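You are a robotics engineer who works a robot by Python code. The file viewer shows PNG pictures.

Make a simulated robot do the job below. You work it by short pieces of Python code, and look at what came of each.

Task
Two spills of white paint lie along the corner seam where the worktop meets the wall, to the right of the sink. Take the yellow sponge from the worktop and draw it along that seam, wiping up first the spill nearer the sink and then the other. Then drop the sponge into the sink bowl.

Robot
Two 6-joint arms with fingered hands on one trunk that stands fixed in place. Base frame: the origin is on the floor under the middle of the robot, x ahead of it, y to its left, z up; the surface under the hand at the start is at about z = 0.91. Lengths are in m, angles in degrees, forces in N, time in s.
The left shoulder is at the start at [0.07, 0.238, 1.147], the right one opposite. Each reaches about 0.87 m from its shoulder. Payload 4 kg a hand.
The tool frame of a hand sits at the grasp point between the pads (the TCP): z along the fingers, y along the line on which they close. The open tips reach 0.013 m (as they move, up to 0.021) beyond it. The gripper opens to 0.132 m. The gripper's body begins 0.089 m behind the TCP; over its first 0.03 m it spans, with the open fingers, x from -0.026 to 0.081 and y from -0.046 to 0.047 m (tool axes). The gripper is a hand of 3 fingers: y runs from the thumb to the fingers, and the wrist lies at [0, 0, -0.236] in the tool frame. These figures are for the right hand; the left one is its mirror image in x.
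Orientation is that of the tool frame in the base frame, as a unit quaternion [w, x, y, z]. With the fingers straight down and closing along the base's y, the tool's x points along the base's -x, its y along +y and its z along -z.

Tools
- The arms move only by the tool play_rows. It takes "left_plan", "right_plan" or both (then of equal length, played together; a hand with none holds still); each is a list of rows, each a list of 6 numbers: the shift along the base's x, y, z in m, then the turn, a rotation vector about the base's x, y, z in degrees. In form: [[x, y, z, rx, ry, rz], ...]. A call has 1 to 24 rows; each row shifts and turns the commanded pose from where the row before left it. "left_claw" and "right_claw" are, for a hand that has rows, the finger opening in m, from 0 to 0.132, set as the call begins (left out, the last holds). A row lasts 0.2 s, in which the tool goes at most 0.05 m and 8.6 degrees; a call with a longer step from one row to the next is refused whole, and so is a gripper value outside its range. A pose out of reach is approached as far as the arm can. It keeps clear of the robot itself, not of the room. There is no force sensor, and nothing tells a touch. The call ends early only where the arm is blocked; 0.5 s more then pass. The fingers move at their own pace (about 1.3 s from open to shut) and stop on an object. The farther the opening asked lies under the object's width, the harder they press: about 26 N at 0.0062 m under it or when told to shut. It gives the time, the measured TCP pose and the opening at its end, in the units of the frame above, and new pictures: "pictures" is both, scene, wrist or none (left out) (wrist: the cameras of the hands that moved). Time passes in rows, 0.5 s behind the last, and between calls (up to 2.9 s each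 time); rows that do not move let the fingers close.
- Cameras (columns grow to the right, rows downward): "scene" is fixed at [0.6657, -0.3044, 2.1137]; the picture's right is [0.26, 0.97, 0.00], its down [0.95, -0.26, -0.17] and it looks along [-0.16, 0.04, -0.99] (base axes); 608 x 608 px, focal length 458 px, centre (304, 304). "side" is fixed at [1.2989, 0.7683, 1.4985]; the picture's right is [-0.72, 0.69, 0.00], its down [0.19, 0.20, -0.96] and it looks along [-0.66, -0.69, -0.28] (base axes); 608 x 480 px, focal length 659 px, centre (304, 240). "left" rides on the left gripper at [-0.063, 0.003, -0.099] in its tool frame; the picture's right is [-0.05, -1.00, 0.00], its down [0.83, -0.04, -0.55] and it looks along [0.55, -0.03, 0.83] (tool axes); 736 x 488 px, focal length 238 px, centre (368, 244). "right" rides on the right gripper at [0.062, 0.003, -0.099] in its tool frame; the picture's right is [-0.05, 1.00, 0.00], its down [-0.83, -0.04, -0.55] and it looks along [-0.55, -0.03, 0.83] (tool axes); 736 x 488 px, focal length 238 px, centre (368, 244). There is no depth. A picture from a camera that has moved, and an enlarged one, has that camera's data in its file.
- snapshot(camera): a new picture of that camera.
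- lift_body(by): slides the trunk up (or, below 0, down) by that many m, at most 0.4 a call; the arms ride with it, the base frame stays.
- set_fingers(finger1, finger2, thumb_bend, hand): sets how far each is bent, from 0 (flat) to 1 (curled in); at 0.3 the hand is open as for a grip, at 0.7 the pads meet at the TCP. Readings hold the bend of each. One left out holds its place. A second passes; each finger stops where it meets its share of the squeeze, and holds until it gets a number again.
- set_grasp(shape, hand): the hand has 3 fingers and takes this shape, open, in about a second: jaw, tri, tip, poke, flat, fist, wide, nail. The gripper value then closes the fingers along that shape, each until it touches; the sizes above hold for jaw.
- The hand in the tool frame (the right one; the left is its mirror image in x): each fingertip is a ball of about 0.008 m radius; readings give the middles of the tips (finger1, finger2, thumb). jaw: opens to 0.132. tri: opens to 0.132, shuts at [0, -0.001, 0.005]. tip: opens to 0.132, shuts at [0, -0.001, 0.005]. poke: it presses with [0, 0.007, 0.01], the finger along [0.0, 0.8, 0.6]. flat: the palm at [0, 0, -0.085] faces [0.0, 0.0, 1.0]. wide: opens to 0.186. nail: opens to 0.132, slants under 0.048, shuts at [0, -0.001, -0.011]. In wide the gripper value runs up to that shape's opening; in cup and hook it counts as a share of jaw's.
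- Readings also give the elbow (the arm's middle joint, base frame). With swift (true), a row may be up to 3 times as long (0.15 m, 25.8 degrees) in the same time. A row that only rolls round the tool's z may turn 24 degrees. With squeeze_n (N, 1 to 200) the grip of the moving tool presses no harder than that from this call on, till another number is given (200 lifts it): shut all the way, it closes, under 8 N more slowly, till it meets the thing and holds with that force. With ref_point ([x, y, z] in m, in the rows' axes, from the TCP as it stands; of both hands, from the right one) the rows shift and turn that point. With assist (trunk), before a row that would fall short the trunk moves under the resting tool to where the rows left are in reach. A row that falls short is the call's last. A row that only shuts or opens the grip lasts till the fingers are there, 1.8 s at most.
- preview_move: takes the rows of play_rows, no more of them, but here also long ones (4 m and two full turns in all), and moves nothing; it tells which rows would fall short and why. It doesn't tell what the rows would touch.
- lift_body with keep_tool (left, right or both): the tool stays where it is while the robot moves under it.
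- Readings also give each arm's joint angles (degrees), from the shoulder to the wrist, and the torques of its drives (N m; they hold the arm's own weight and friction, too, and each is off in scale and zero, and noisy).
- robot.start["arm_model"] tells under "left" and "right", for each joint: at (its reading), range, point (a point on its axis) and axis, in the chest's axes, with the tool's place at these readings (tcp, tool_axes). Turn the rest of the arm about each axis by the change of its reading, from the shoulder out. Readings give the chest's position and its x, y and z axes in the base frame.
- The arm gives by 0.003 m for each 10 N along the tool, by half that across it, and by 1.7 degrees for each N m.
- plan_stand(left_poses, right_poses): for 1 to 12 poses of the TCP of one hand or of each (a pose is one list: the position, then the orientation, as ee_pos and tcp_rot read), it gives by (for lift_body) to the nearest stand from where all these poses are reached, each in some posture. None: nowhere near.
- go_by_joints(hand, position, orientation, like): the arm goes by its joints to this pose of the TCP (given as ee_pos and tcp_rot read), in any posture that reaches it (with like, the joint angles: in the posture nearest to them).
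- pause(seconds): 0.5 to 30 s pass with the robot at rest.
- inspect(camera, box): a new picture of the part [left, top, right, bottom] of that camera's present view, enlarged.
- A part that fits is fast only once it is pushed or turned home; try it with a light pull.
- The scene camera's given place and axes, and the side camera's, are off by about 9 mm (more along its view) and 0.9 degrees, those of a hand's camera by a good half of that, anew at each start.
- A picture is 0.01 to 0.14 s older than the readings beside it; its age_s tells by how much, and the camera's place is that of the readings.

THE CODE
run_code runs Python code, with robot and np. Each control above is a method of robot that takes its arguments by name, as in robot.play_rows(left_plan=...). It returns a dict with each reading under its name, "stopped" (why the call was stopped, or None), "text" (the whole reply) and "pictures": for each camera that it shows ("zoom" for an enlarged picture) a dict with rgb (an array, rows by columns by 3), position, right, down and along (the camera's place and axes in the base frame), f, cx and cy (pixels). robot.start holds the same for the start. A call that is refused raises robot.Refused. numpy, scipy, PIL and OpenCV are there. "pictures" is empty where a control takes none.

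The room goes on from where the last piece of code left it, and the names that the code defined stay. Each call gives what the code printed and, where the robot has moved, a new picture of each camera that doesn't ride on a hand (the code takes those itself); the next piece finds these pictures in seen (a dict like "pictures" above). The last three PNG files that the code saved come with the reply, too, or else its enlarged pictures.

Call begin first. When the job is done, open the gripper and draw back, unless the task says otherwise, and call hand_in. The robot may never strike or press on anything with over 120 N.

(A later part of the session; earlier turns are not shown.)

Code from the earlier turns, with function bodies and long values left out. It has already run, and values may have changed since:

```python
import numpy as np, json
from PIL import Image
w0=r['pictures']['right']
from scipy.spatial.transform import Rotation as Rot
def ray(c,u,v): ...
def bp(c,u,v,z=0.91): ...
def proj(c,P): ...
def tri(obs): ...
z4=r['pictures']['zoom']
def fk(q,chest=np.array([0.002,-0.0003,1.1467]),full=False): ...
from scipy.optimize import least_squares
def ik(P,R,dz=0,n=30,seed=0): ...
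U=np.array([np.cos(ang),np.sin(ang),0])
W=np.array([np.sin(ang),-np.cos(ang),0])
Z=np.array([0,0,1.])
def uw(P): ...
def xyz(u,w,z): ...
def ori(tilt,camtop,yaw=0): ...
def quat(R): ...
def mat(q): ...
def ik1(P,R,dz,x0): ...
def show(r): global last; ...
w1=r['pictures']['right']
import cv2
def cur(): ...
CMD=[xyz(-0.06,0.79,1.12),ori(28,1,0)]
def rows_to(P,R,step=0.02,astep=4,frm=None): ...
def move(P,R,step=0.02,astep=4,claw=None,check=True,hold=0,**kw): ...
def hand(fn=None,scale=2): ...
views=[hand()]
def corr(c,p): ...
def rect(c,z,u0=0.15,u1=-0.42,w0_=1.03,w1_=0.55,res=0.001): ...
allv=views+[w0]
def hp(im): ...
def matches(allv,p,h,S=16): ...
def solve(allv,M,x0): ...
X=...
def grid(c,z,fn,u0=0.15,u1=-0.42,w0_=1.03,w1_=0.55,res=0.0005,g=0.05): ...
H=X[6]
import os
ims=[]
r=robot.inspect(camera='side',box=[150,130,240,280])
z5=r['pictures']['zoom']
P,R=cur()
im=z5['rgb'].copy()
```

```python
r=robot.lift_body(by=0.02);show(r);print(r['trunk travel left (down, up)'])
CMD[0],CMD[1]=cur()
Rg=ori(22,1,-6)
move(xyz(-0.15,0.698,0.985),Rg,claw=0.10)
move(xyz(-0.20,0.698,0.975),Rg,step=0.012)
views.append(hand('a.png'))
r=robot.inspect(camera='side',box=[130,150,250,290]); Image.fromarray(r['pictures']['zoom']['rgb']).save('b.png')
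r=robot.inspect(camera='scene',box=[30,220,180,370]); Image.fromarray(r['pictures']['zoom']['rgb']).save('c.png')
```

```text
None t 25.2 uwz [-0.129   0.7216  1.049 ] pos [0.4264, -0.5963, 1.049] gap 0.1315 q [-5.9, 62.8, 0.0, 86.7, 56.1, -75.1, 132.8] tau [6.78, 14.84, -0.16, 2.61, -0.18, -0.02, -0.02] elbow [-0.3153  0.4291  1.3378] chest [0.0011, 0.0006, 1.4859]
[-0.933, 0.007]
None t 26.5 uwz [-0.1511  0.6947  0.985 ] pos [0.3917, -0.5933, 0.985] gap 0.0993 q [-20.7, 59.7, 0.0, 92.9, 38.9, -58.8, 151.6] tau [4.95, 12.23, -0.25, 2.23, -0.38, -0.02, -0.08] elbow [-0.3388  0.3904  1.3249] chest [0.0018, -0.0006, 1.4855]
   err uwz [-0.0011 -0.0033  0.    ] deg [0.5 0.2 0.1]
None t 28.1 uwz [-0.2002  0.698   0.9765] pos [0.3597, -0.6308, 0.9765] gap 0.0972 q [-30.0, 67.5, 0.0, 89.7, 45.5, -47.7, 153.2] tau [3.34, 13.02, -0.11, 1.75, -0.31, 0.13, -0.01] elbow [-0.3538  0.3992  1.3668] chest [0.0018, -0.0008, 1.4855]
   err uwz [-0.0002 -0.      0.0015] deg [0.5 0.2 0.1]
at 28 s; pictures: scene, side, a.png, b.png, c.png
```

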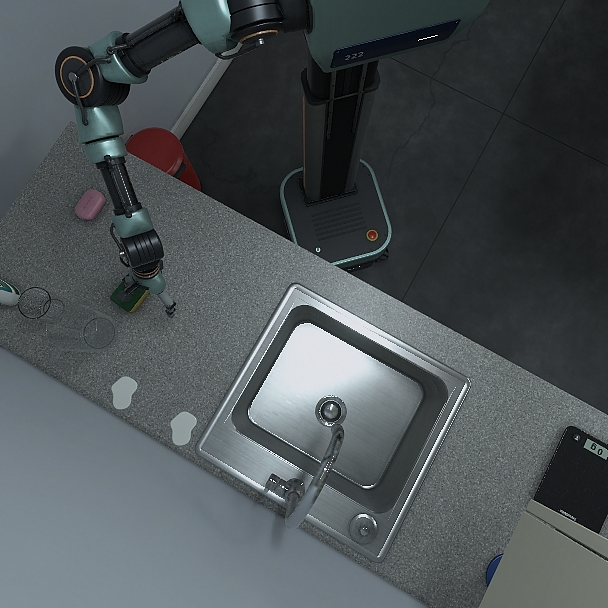

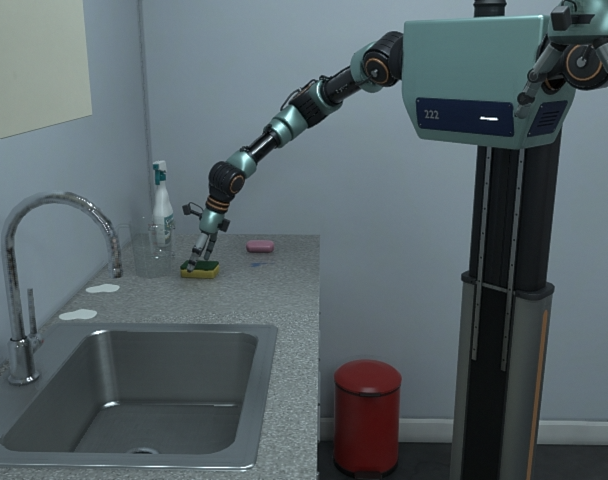

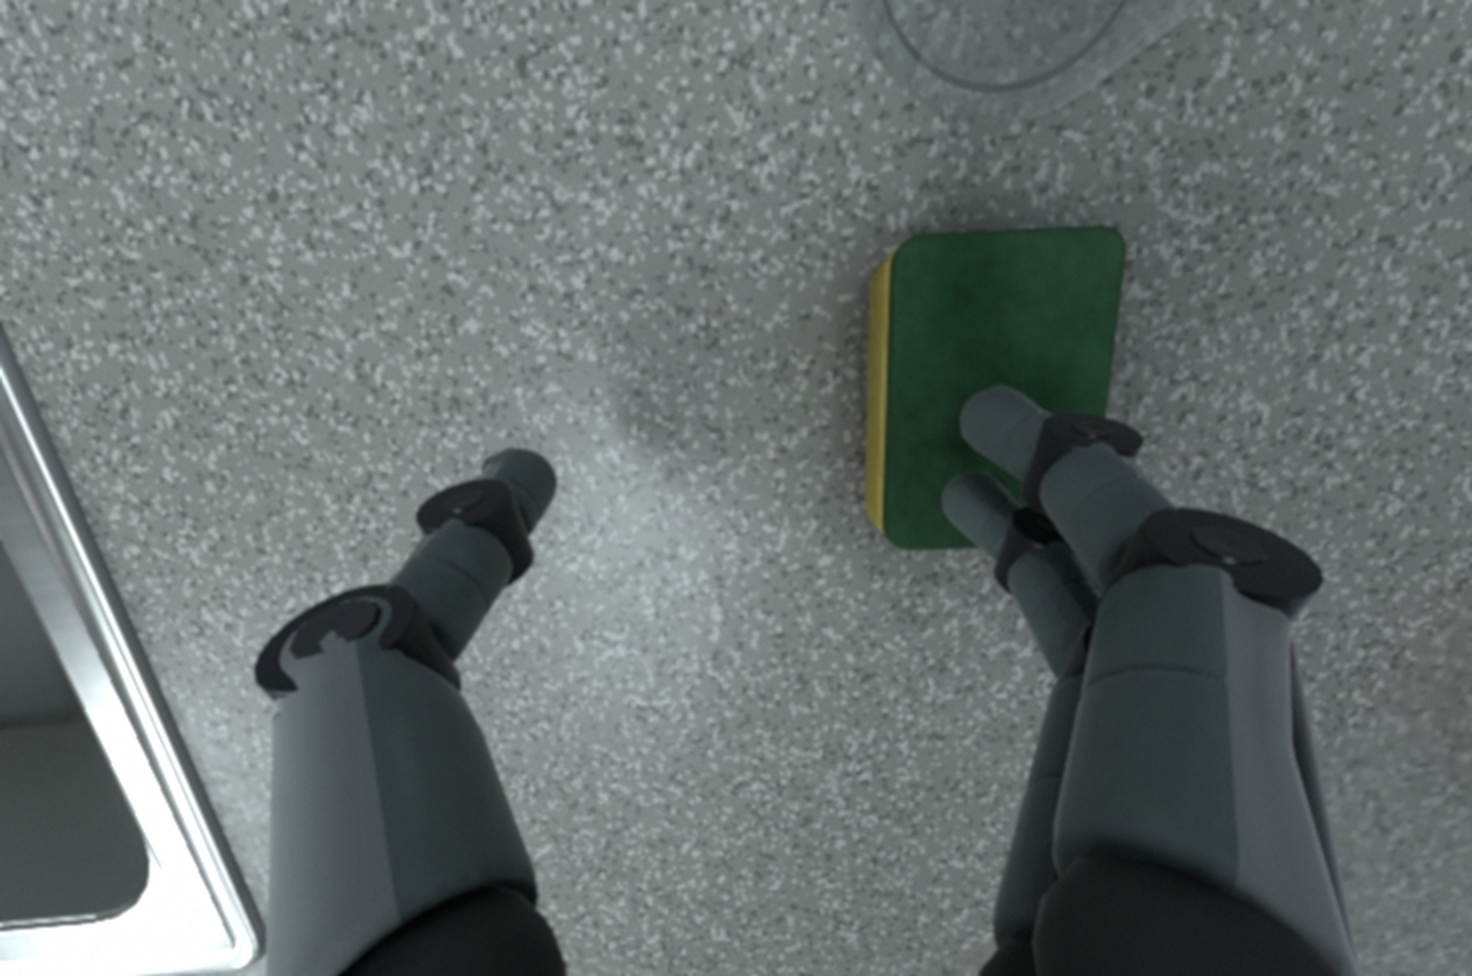

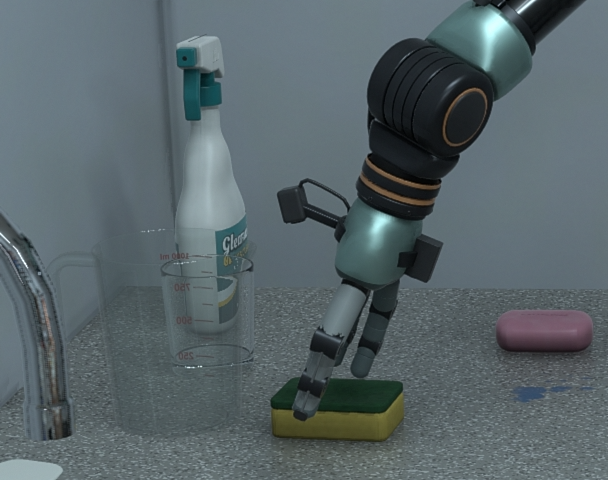

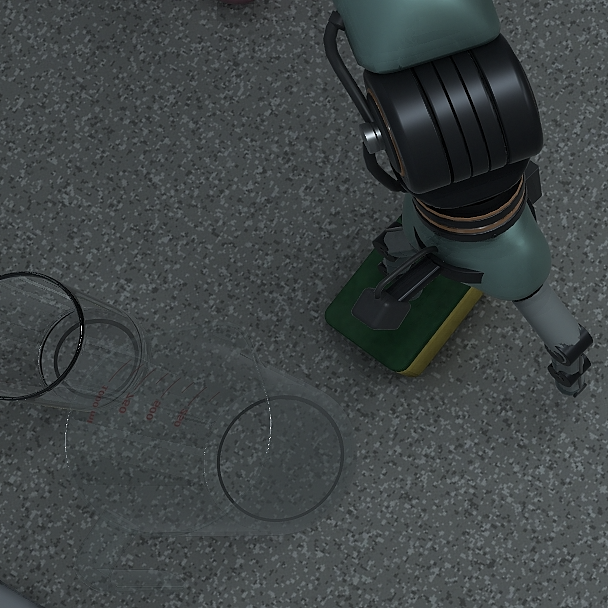

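```python
move(xyz(-0.2755,0.700,0.972),Rg,step=0.008,claw=0.106)
grid(corr(hand(),X),H+0.03,'c.png',u0=-0.19,u1=-0.37,w0_=0.78,w1_=0.62,res=0.0003,g=0.02)
move(xyz(-0.2755,0.700,0.935),Rg,step=0.008)
views.append(hand('a.png'))
r=robot.inspect(camera='side',box=[140,190,240,290]); Image.fromarray(r['pictures']['zoom']['rgb']).save('b.png')
```

```text
None t 30.6 uwz [-0.2754  0.7001  0.9739] pos [0.3087, -0.6861, 0.9739] gap 0.1037 q [-50.4, 82.9, 0.0, 83.8, 57.8, -26.1, 158.5] tau [2.96, 9.98, -0.18, -0.51, -0.33, 0.06, -0.06] elbow [-0.3554  0.4343  1.4399] chest [0.0017, -0.0011, 1.4856]
   err uwz [0.0001 0.0001 0.0019] deg [0.5 0.2 0.1]
None t 31.9 uwz [-0.2762  0.6982  0.936 ] pos [0.3068, -0.6853, 0.936] gap 0.1037 q [-32.9, 64.9, 0.0, 77.0, 52.8, -36.3, 140.4] tau [2.45, 12.99, -0.07, 1.14, -0.37, 0.08, -0.02] elbow [-0.3626  0.3837  1.3553] chest [0.0014, -0.001, 1.4855]
   err uwz [-0.0007 -0.0018  0.001 ] deg [ 0.6  0.3 -0. ]
at 32 s; pictures: scene, side, c.png, a.png, b.png
```

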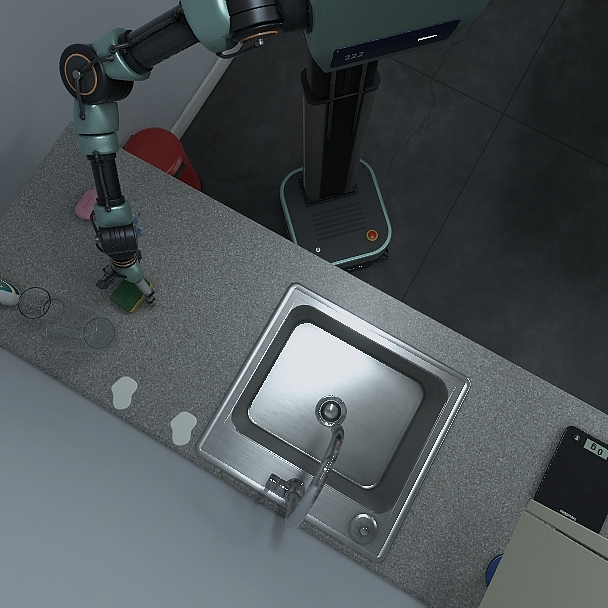

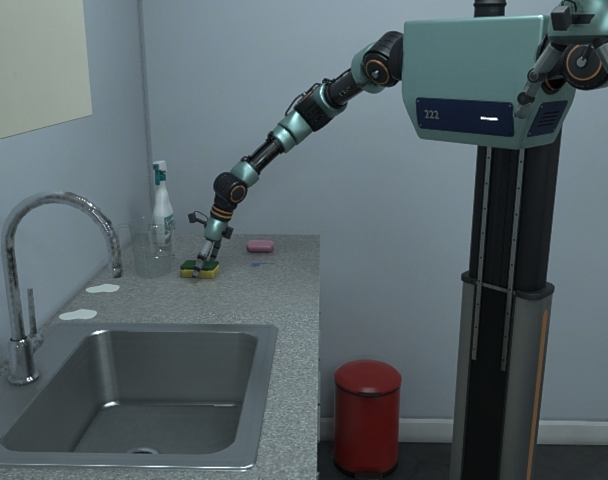

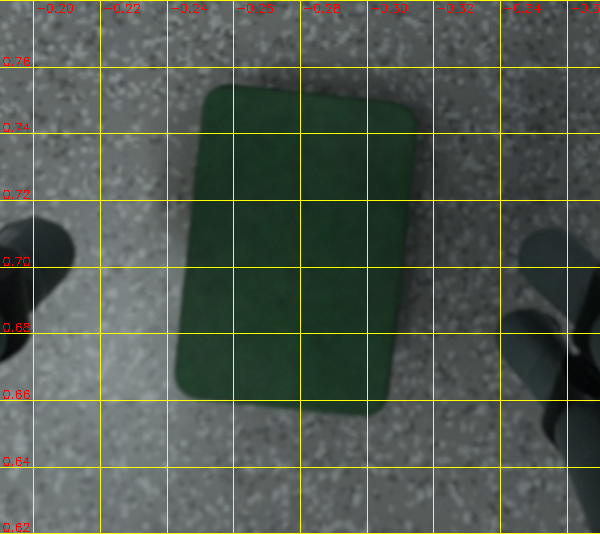

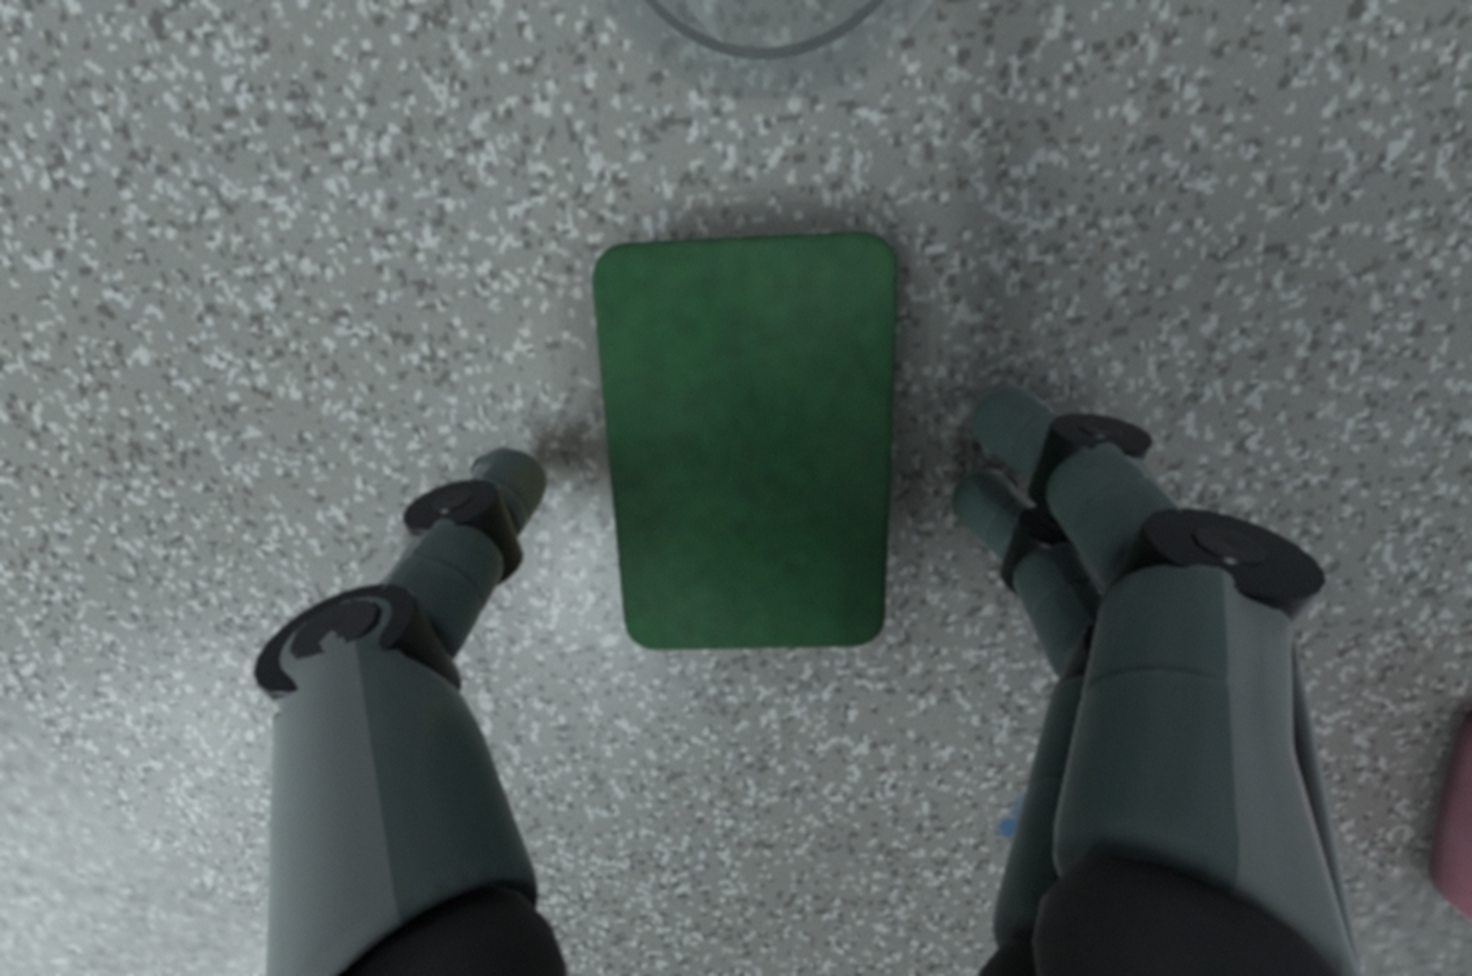

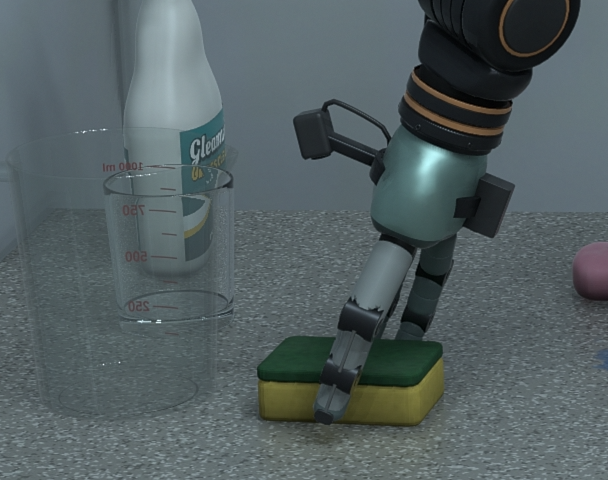

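```python
move(xyz(-0.2772,0.701,0.9335),Rg,step=0.008)
r=robot.play_rows(right_plan=[[0]*6],right_claw=0.0,squeeze_n=12);show(r);print(r['right_fingertips'],r['right_bend'])
r=robot.play_rows(right_plan=[[0]*6]*2);show(r);print(r['right_fingertips'],r['right_bend'])
move(xyz(-0.268,0.701,0.955),Rg,step=0.006)
print(last['right_fingertips'])
hand('a.png')
r=robot.inspect(camera='side',box=[140,190,240,290]); Image.fromarray(r['pictures']['zoom']['rgb']).save('b.png')
```

```text
None t 32.3 uwz [-0.2771  0.6996  0.9349] pos [0.3072, -0.6869, 0.9349] gap 0.1037 q [-32.5, 64.5, 0.0, 76.4, 52.9, -36.3, 139.6] tau [2.4, 13.03, -0.3, 0.78, -0.22, 0.13, -0.07] elbow [-0.3628  0.3835  1.3553] chest [0.0017, -0.0008, 1.4855]
   err uwz [ 0.0001 -0.0014  0.0014] deg [ 0.6  0.3 -0. ]
None t 34.8 uwz [-0.2773  0.6995  0.9351] pos [0.307, -0.687, 0.9351] gap 0.054 q [-32.6, 64.5, 0.0, 76.5, 52.9, -36.3, 139.8] tau [1.96, 13.65, 0.0, 1.12, -0.21, 0.13, -0.03] elbow [-0.3628  0.3835  1.3553] chest [0.0015, -0.0008, 1.4855]
[[0.012, 0.0324, 0.0059], [-0.0124, 0.0324, 0.006], [-0.0007, -0.0401, 0.0041]] [0.55, 0.55, 0.52]
None t 35.7 uwz [-0.2773  0.6995  0.9353] pos [0.3069, -0.687, 0.9353] gap 0.0508 q [-32.6, 64.5, 0.0, 76.5, 52.9, -36.3, 139.8] tau [1.96, 13.53, -0.05, 1.25, -0.17, 0.21, -0.04] elbow [-0.3628  0.3835  1.3553] chest [0.0014, -0.0007, 1.4855]
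[[0.0118, 0.0245, 0.0056], [-0.0124, 0.0259, 0.0059], [0.0003, -0.0435, 0.005]] [0.6, 0.59, 0.49]
None t 37.0 uwz [-0.2684  0.6991  0.9566] pos [0.3129, -0.6803, 0.9566] gap 0.0412 q [-38.4, 71.3, 0.0, 81.5, 54.1, -34.7, 147.8] tau [3.27, 11.87, -0.16, 0.18, -0.18, 0.04, -0.1] elbow [-0.3662  0.4003  1.3891] chest [0.0018, -0.0008, 1.4855]
   err uwz [-0.0004 -0.0019  0.0016] deg [0.4 0.3 0. ]
[[0.0121, 0.0131, 0.007], [-0.0122, 0.0135, 0.0062], [-0.0002, -0.0512, 0.004]]
at 37 s; pictures: scene, side, a.png, b.png
```

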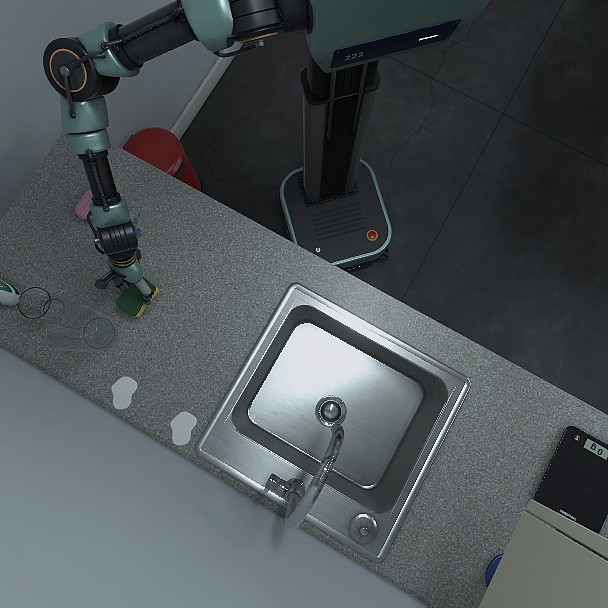

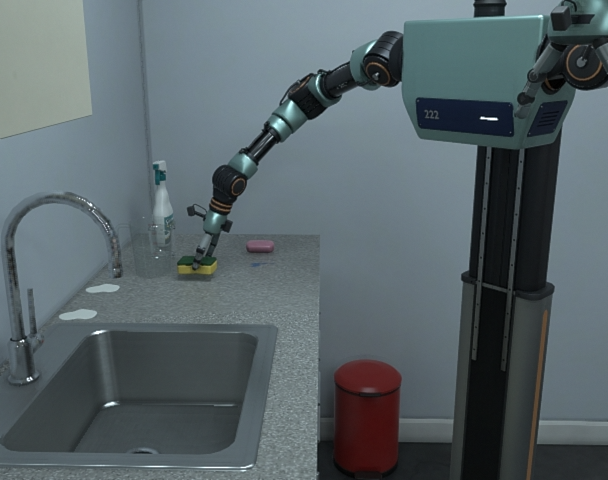

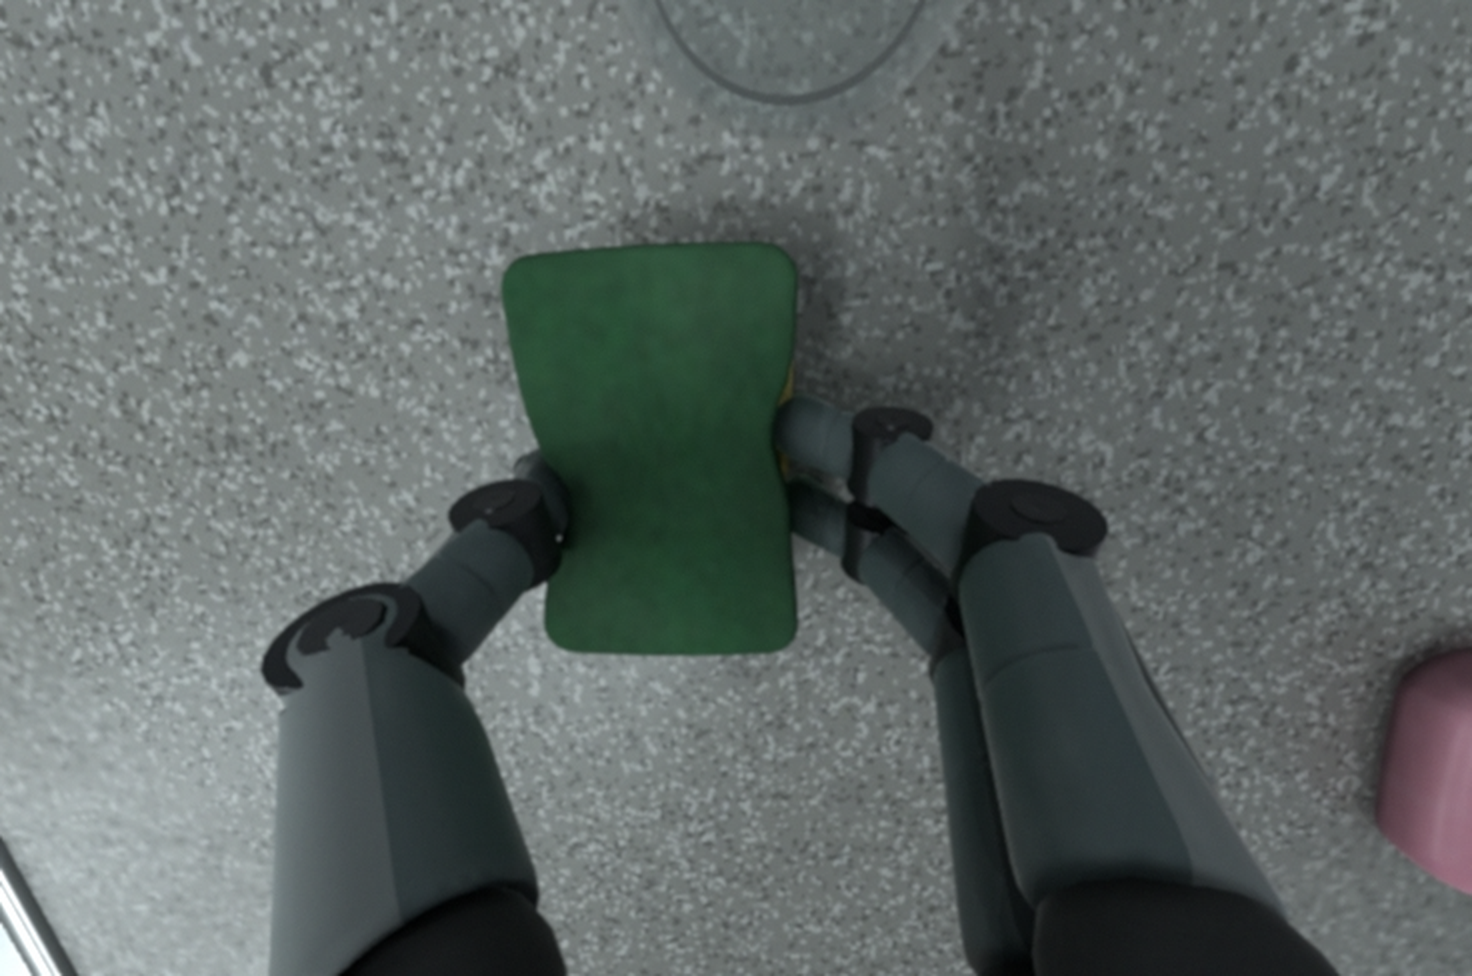

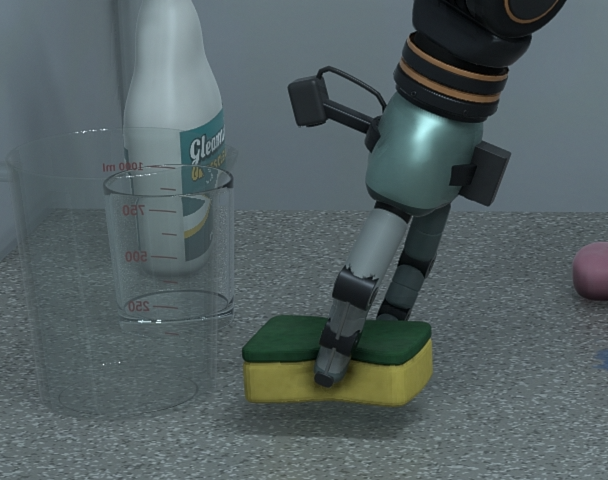

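```python
r=robot.play_rows(right_plan=[[0]*6]*3,right_claw=0.044);show(r);print(r['right_fingertips'],r['right_bend'])
move(xyz(-0.12,0.71,0.958),Rg,step=0.015);print(last['right_fingertips'])
move(xyz(-0.06,0.785,0.958),ori(22,1,0),step=0.015);print(last['right_fingertips'])
hand('a.png')
r=robot.inspect(camera='side',box=[100,210,220,320]); Image.fromarray(r['pictures']['zoom']['rgb']).save('b.png')
```

```text
None t 38.3 uwz [-0.2684  0.6992  0.9565] pos [0.313, -0.6804, 0.9565] gap 0.0403 q [-38.3, 71.3, 0.0, 81.4, 54.1, -34.8, 147.6] tau [2.65, 12.76, -0.06, 0.26, -0.32, 0.08, -0.04] elbow [-0.3662  0.4003  1.3891] chest [0.0017, -0.0009, 1.4855]
[[0.0117, 0.0235, 0.0047], [-0.0125, 0.0247, 0.005], [0.0, -0.0297, 0.0041]] [0.61, 0.6, 0.57]
None t 41.0 uwz [-0.1208  0.7093  0.96  ] pos [0.4233, -0.5818, 0.96] gap 0.0449 q [-9.4, 47.5, 0.0, 85.6, 30.8, -63.5, 142.8] tau [5.16, 12.49, -0.02, 3.78, -0.26, 0.14, -0.04] elbow [-0.2952  0.3773  1.269 ] chest [0.002, -0.0004, 1.4855]
   err uwz [-0.0008 -0.0007  0.002 ] deg [0.4 0.3 0. ]
[[0.0115, 0.0278, 0.0055], [-0.0116, 0.0275, 0.0057], [-0.0002, -0.0355, 0.0037]]
None t 43.6 uwz [-0.0596  0.7832  0.9577] pos [0.5189, -0.5897, 0.9577] gap 0.0434 q [13.3, 36.9, 0.0, 64.3, 24.8, -63.4, 122.3] tau [9.02, 11.59, -0.25, 5.05, -0.24, 0.21, -0.04] elbow [-0.1956  0.4125  1.243 ] chest [0.0022, -0.0006, 1.486]
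   err uwz [ 0.0004 -0.0018 -0.0003] deg [0.4 0.1 0.2]
[[0.0115, 0.0278, 0.0055], [-0.0122, 0.0273, 0.0062], [0.0003, -0.0366, 0.0049]]
at 44 s; pictures: scene, side, a.png, b.png
```

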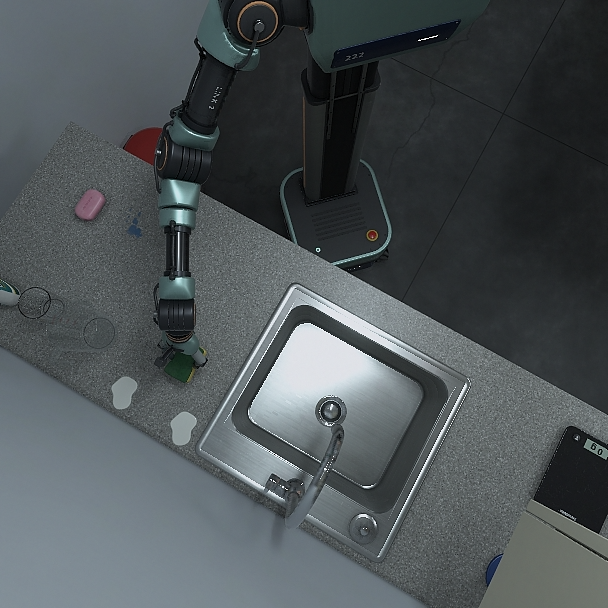

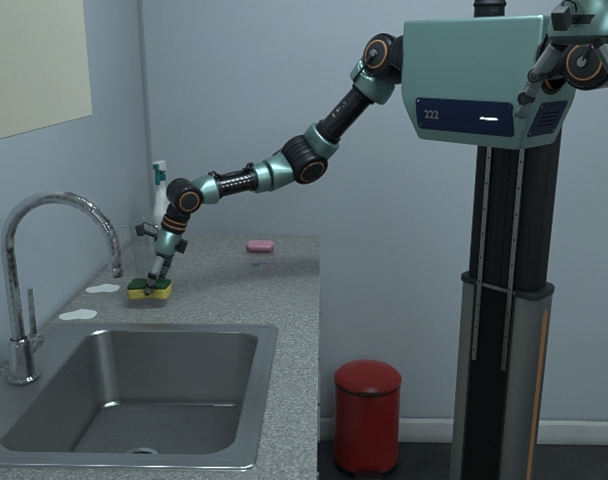

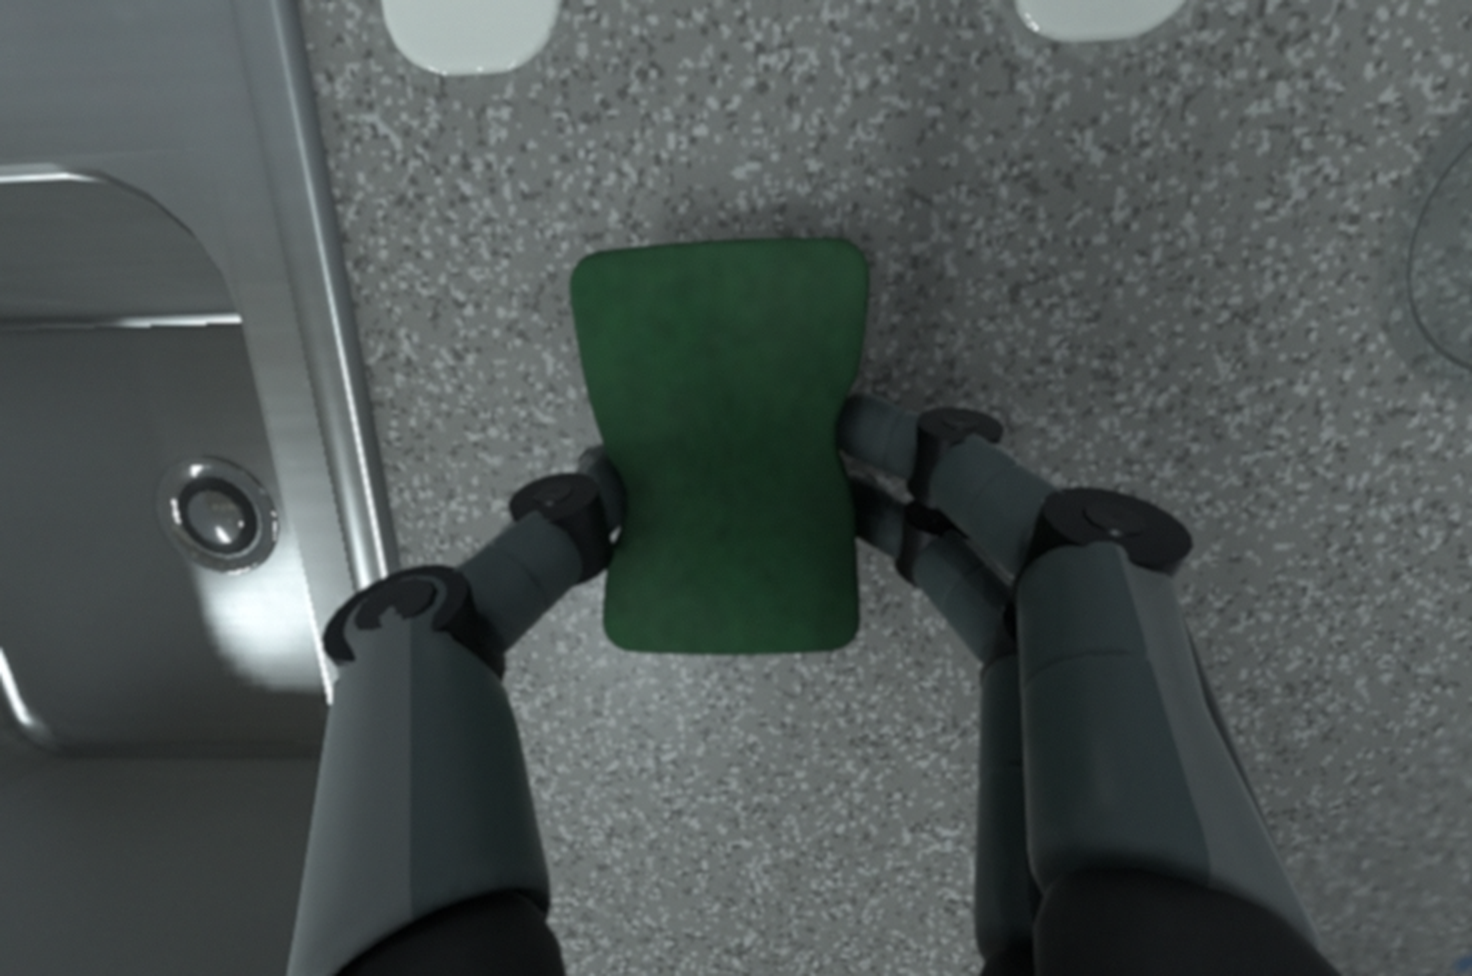

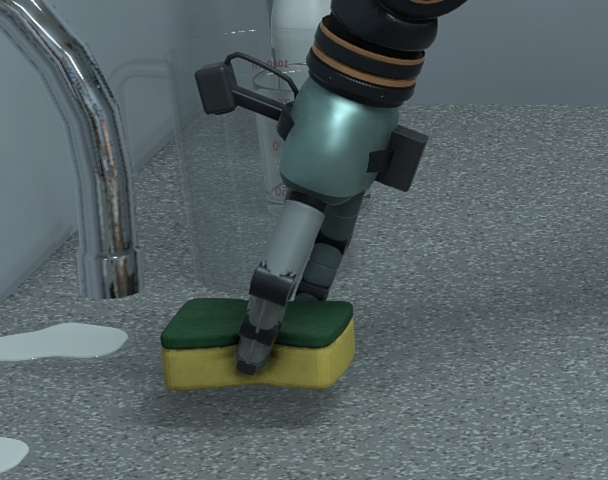

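```python
move(xyz(-0.06,0.785,0.934),ori(22,1,0),step=0.005)
r=robot.play_rows(right_plan=[[0]*6]*3,right_claw=0.10);show(r)
move(xyz(-0.056,0.785,0.975),ori(24,1,0),step=0.01)
move(xyz(-0.056,0.80,0.985),ori(40,1,0),step=0.01)
for dz in (0.3,0.2,0.12,0.06):
    print(dz,ik1(CMD[0],CMD[1],dz,[3,55,98,23,-73,144]))
r=robot.lift_body(by=-0.27,keep_tool='right');show(r);print(r['text'])
views.append(hand('a.png'))
```

```text
None t 45.1 uwz [-0.0594  0.7833  0.935 ] pos [0.5191, -0.5896, 0.935] gap 0.0431 q [15.1, 34.9, 0.0, 58.6, 23.5, -59.4, 120.4] tau [9.24, 10.13, -0.03, 4.63, -0.31, 0.18, -0.01] elbow [-0.1836  0.4146  1.2388] chest [0.0018, -0.0003, 1.4861]
   err uwz [ 0.0006 -0.0017  0.001 ] deg [ 0.3 -0.   0.2]
None t 46.7 uwz [-0.0594  0.7834  0.9346] pos [0.5192, -0.5897, 0.9346] gap 0.0997 q [15.1, 34.9, 0.0, 58.6, 23.5, -59.4, 120.4] tau [9.7, 10.61, 0.06, 4.71, -0.28, 0.18, -0.07] elbow [-0.1836  0.4146  1.2388] chest [0.0021, -0.0006, 1.486]
None t 48.2 uwz [-0.0565  0.7844  0.9766] pos [0.5219, -0.5883, 0.9766] gap 0.0997 q [11.8, 38.0, 0.0, 69.0, 24.2, -65.2, 124.8] tau [8.49, 10.99, -0.15, 4.98, -0.21, 0.09, -0.04] elbow [-0.2082  0.4085  1.246 ] chest [0.0019, -0.0006, 1.486]
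   err uwz [-0.0005 -0.0006  0.0016] deg [0.3 0.2 0.2]
None t 49.3 uwz [-0.0544  0.7986  0.9852] pos [0.5336, -0.5967, 0.9852] gap 0.0997 q [4.2, 36.8, 0.0, 75.7, 9.1, -52.1, 137.0] tau [7.77, 10.35, -0.09, 5.05, -0.53, 0.33, -0.04] elbow [-0.2219  0.3847  1.2293] chest [0.0018, -0.0005, 1.486]
   err uwz [ 0.0016 -0.0014  0.0002] deg [0.5 0.1 0.2]
0.3 (array([  3.1765,  40.2744,  81.9202,  11.5737, -57.5085, 138.2758]), np.float64(6.631851800370125e-11))
0.2 (array([  2.2907,  52.4824,  95.2345,  21.8878, -69.5114, 142.6898]), np.float64(8.087996115246092e-12))
0.12 (array([  4.6836,  62.9174, 101.5891,  31.6119, -76.5209, 145.8204]), np.float64(3.131209917943413e-08))
0.06 (array([  9.2226,  68.9616, 103.9921,  38.3836, -81.5535, 146.0442]), np.float64(3.204779505581397e-10))
None t 53.7 uwz [-0.0559  0.8004  0.9852] pos [0.5338, -0.599, 0.9852] gap 0.0997 q [7.7, 69.4, 0.0, 104.0, 38.7, -80.0, 146.9] tau [7.72, 13.16, -0.12, 1.92, -0.69, 0.26, -0.06] elbow [-0.3063  0.4586  1.1099] chest [0.0016, -0.0002, 1.2191]
clock: 53.7
left_ee_pos: [0.4112, 0.3622, 1.1508]
left_tcp_rot: [0.001, 0.0, 1.0, 0.0]
left_finger_gap: 0.1317
left_shape: jaw
left_bend: [0.3, 0.3, 0.3]
left_fingertips: [[-0.0125, 0.0744, 0.0045], [0.0113, 0.0742, 0.0052], [0.0, -0.0749, 0.0046]]
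left_joint angles: [-2.6, 146.1, 0.0, 113.6, -36.9, 68.1, -76.1]
left_joint torques: [7.36, 7.13, -0.29, -4.29, -0.01, -0.11, -0.01]
left_elbow: [0.1123, 0.4141, 1.4828]
right_ee_pos: [0.5338, -0.599, 0.9852]
right_tcp_rot: [0.125, 0.872, -0.354, 0.315]
right_finger_gap: 0.0997
right_shape: jaw
right_bend: [0.4, 0.4, 0.4]
right_fingertips: [[0.012, 0.0576, 0.0061], [-0.0127, 0.0579, 0.0055], [0.0006, -0.0592, 0.0039]]
right_joint angles: [7.7, 69.4, 0.0, 104.0, 38.7, -80.0, 146.9]
right_joint torques: [7.72, 13.16, -0.12, 1.92, -0.69, 0.26, -0.06]
right_elbow: [0.1143, -0.5395, 1.1099]
trunk travel left (down, up): [-0.663, 0.277]
chest position: [0.0016, -0.0002, 1.2191]
chest axes: [[1.0, 0.0, -0.0019], [0.0, 1.0, 0.0005], [0.0019, -0.0005, 1.0]]
at 54 s; pictures: scene, side, a.png
```

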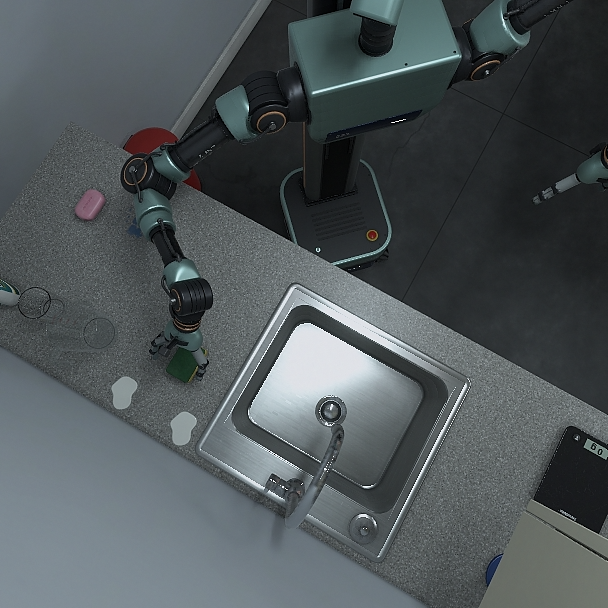

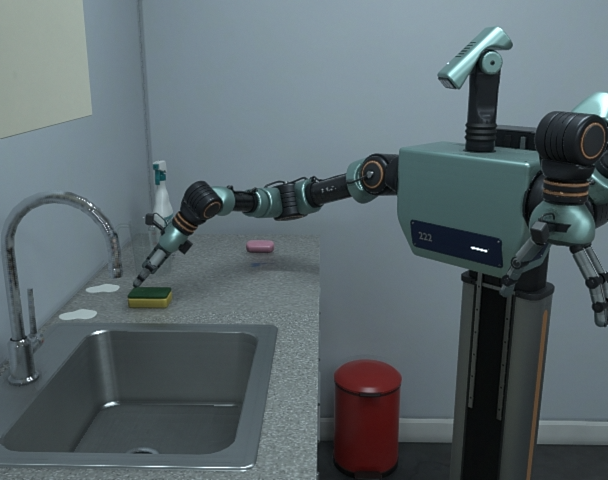

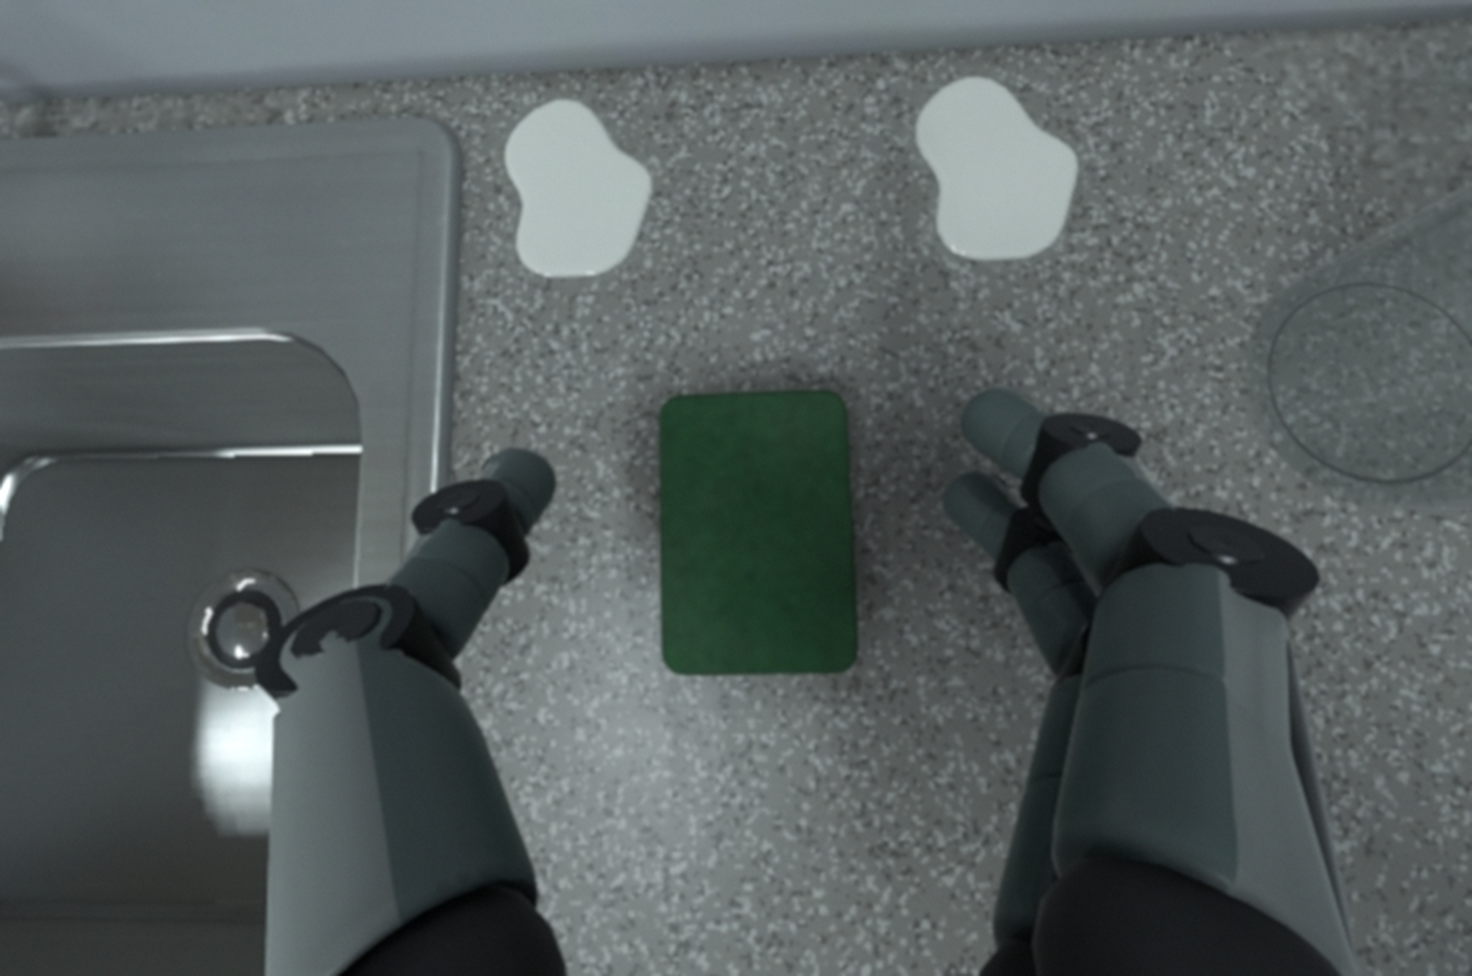

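```python
allv=views+[w0]
M=matches(allv,X[:6],X[6],S=6);X2=solve(allv,M,X)
grid(corr(views[-1],X2),X2[6]+0.03,'a.png',u0=0.02,u1=-0.14,w0_=0.86,w1_=0.72,res=0.0003,g=0.02)
grid(corr(views[-1],X2),X2[6],'b.png',u0=0.12,u1=-0.28,w0_=1.01,w1_=0.86,res=0.0003,g=0.02)
P0,R0=cur()
for tilt in (30,33,36,39):
    rows=[];a=(P0,R0)
    for P in [xyz(0.045,0.945,0.96),xyz(0.045,0.945,0.933),xyz(-0.19,0.945,0.933)]:
        rows+=rows_to(P,ori(tilt,1,0),step=0.05,astep=8,frm=a);a=(P,ori(tilt,1,0))
    print(tilt,robot.preview_move(right_plan=rows)['text'].split('\n')[0])
```

```text
(0, 1, 131) (0, 2, 146) (0, 3, 114) (0, 4, 94) (0, 5, 45) (0, 6, 92) (0, 7, 173) (1, 2, 96) (1, 3, 59) (1, 4, 46) (1, 5, 21) (1, 6, 79) (1, 7, 117) (2, 3, 87) (2, 4, 67) (2, 5, 33) (2, 6, 81) (2, 7, 132) (3, 4, 86) (3, 5, 46) (3, 6, 36) (3, 7, 114) (4, 5, 32) (4, 6, 23) (4, 7, 91) (5, 6, 14) (5, 7, 43) (6, 7, 74) 
 [-0.0029 -0.0023  0.0005 -0.003  -0.0064 -0.0113  0.9109] rms mm 0.5123502035614809
30 every row is in reach
33 every row is in reach
36 every row is in reach
39 every row is in reach
at 54 s; pictures: scene, side, a.png, b.png
```

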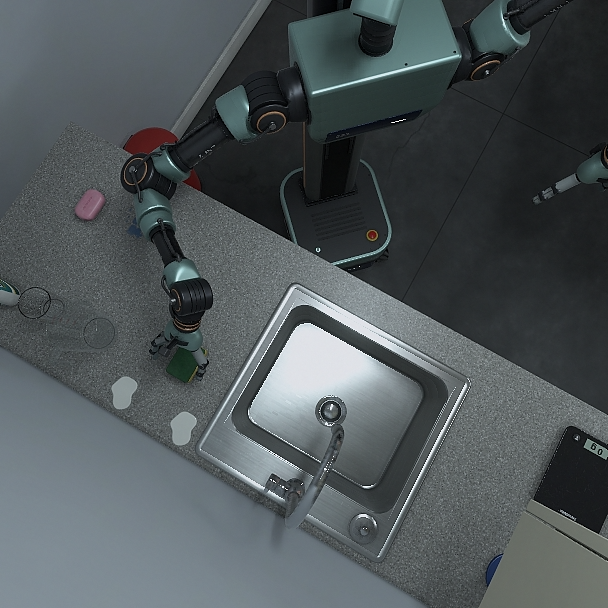

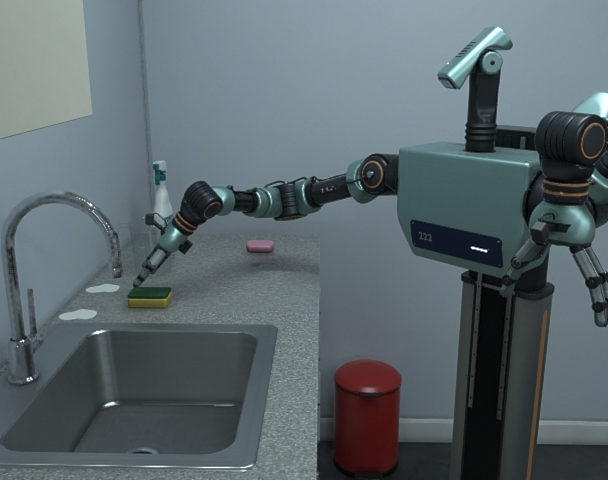

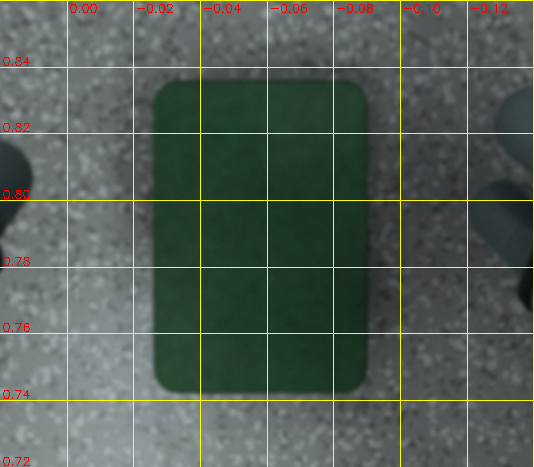

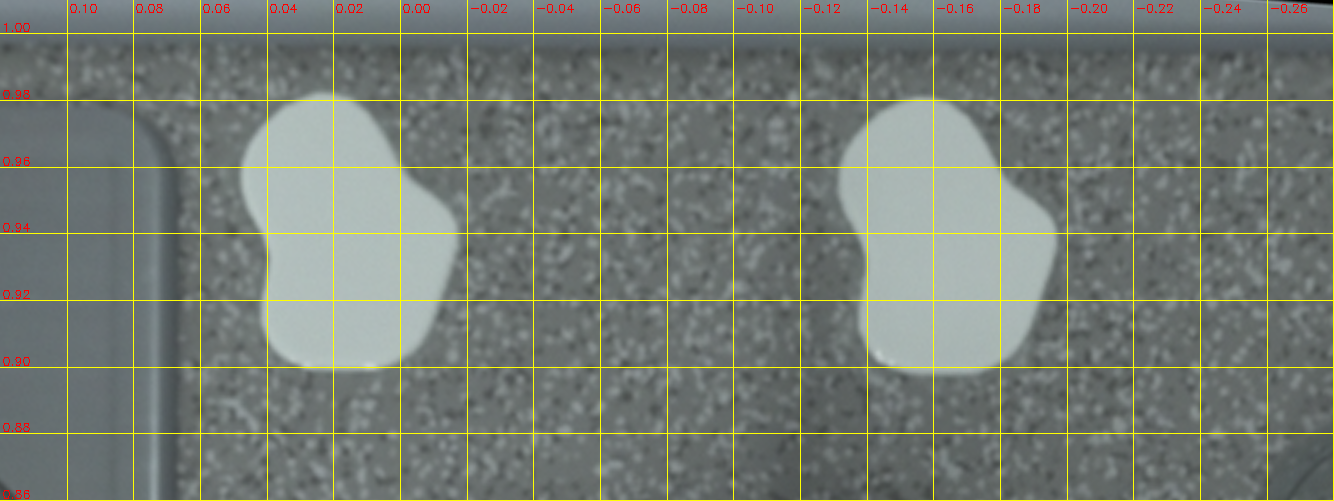

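```python
X=X2;H=X[6]
Rw=ori(34,1,-0.4)
CMD[0],CMD[1]=cur()
move(xyz(-0.0575,0.787,0.96),Rw,step=0.008)
move(xyz(-0.0575,0.787,0.935),Rw,step=0.005)
r=robot.play_rows(right_plan=[[0]*6]*5,right_claw=0.042,squeeze_n=18);show(r);print(r['right_fingertips'],r['right_bend'])
r=robot.play_rows(right_plan=[[0]*6]*3);show(r);print(r['right_fingertips'],r['right_bend'])
hand('a.png')
r=robot.inspect(camera='side',box=[100,230,200,320]); Image.fromarray(r['pictures']['zoom']['rgb']).save('b.png')
r=robot.inspect(camera='scene',box=[130,310,240,420]); Image.fromarray(r['pictures']['zoom']['rgb']).save('c.png')
```

```text
None t 54.9 uwz [-0.0573  0.7852  0.9599] pos [0.522, -0.5894, 0.9599] gap 0.0997 q [7.6, 67.1, 0.0, 102.7, 41.0, -82.9, 145.2] tau [8.55, 13.18, -0.02, 2.12, -0.56, 0.07, -0.1] elbow [-0.3008  0.4549  1.1005] chest [0.0015, -0.0003, 1.2191]
   err uwz [ 0.0002 -0.0018 -0.0001] deg [-0.2  0.   0.2]
None t 56.3 uwz [-0.0567  0.7847  0.9361] pos [0.522, -0.5886, 0.9361] gap 0.0997 q [6.3, 64.1, 0.0, 101.6, 37.9, -81.2, 144.6] tau [8.59, 13.22, -0.05, 2.87, -0.59, 0.12, -0.06] elbow [-0.2983  0.45    1.0833] chest [0.0016, -0.0003, 1.2191]
   err uwz [ 0.0008 -0.0023  0.0011] deg [-0.3  0.1  0.1]
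None t 58.6 uwz [-0.0563  0.7855  0.9356] pos [0.5229, -0.5889, 0.9356] gap 0.0361 q [6.3, 64.2, 0.0, 101.7, 37.9, -81.3, 144.6] tau [7.68, 12.67, -0.03, 2.48, -0.43, 0.16, -0.06] elbow [-0.2983  0.45    1.0833] chest [0.0012, 0.0, 1.2191]
[[0.0116, 0.0224, 0.0054], [-0.0119, 0.0228, 0.0057], [0.0, -0.0316, 0.0039]] [0.62, 0.61, 0.57]
None t 59.4 uwz [-0.0563  0.7855  0.9354] pos [0.5229, -0.5889, 0.9354] gap 0.0393 q [6.3, 64.2, 0.0, 101.6, 37.9, -81.3, 144.6] tau [7.89, 12.37, -0.16, 2.63, -0.41, 0.23, -0.04] elbow [-0.2983  0.45    1.0833] chest [0.0013, -0.0001, 1.2191]
[[0.0115, 0.0238, 0.0054], [-0.0118, 0.025, 0.0065], [-0.0002, -0.0339, 0.0044]] [0.6, 0.59, 0.55]
at 59 s; pictures: scene, side, a.png, b.png, c.png
```

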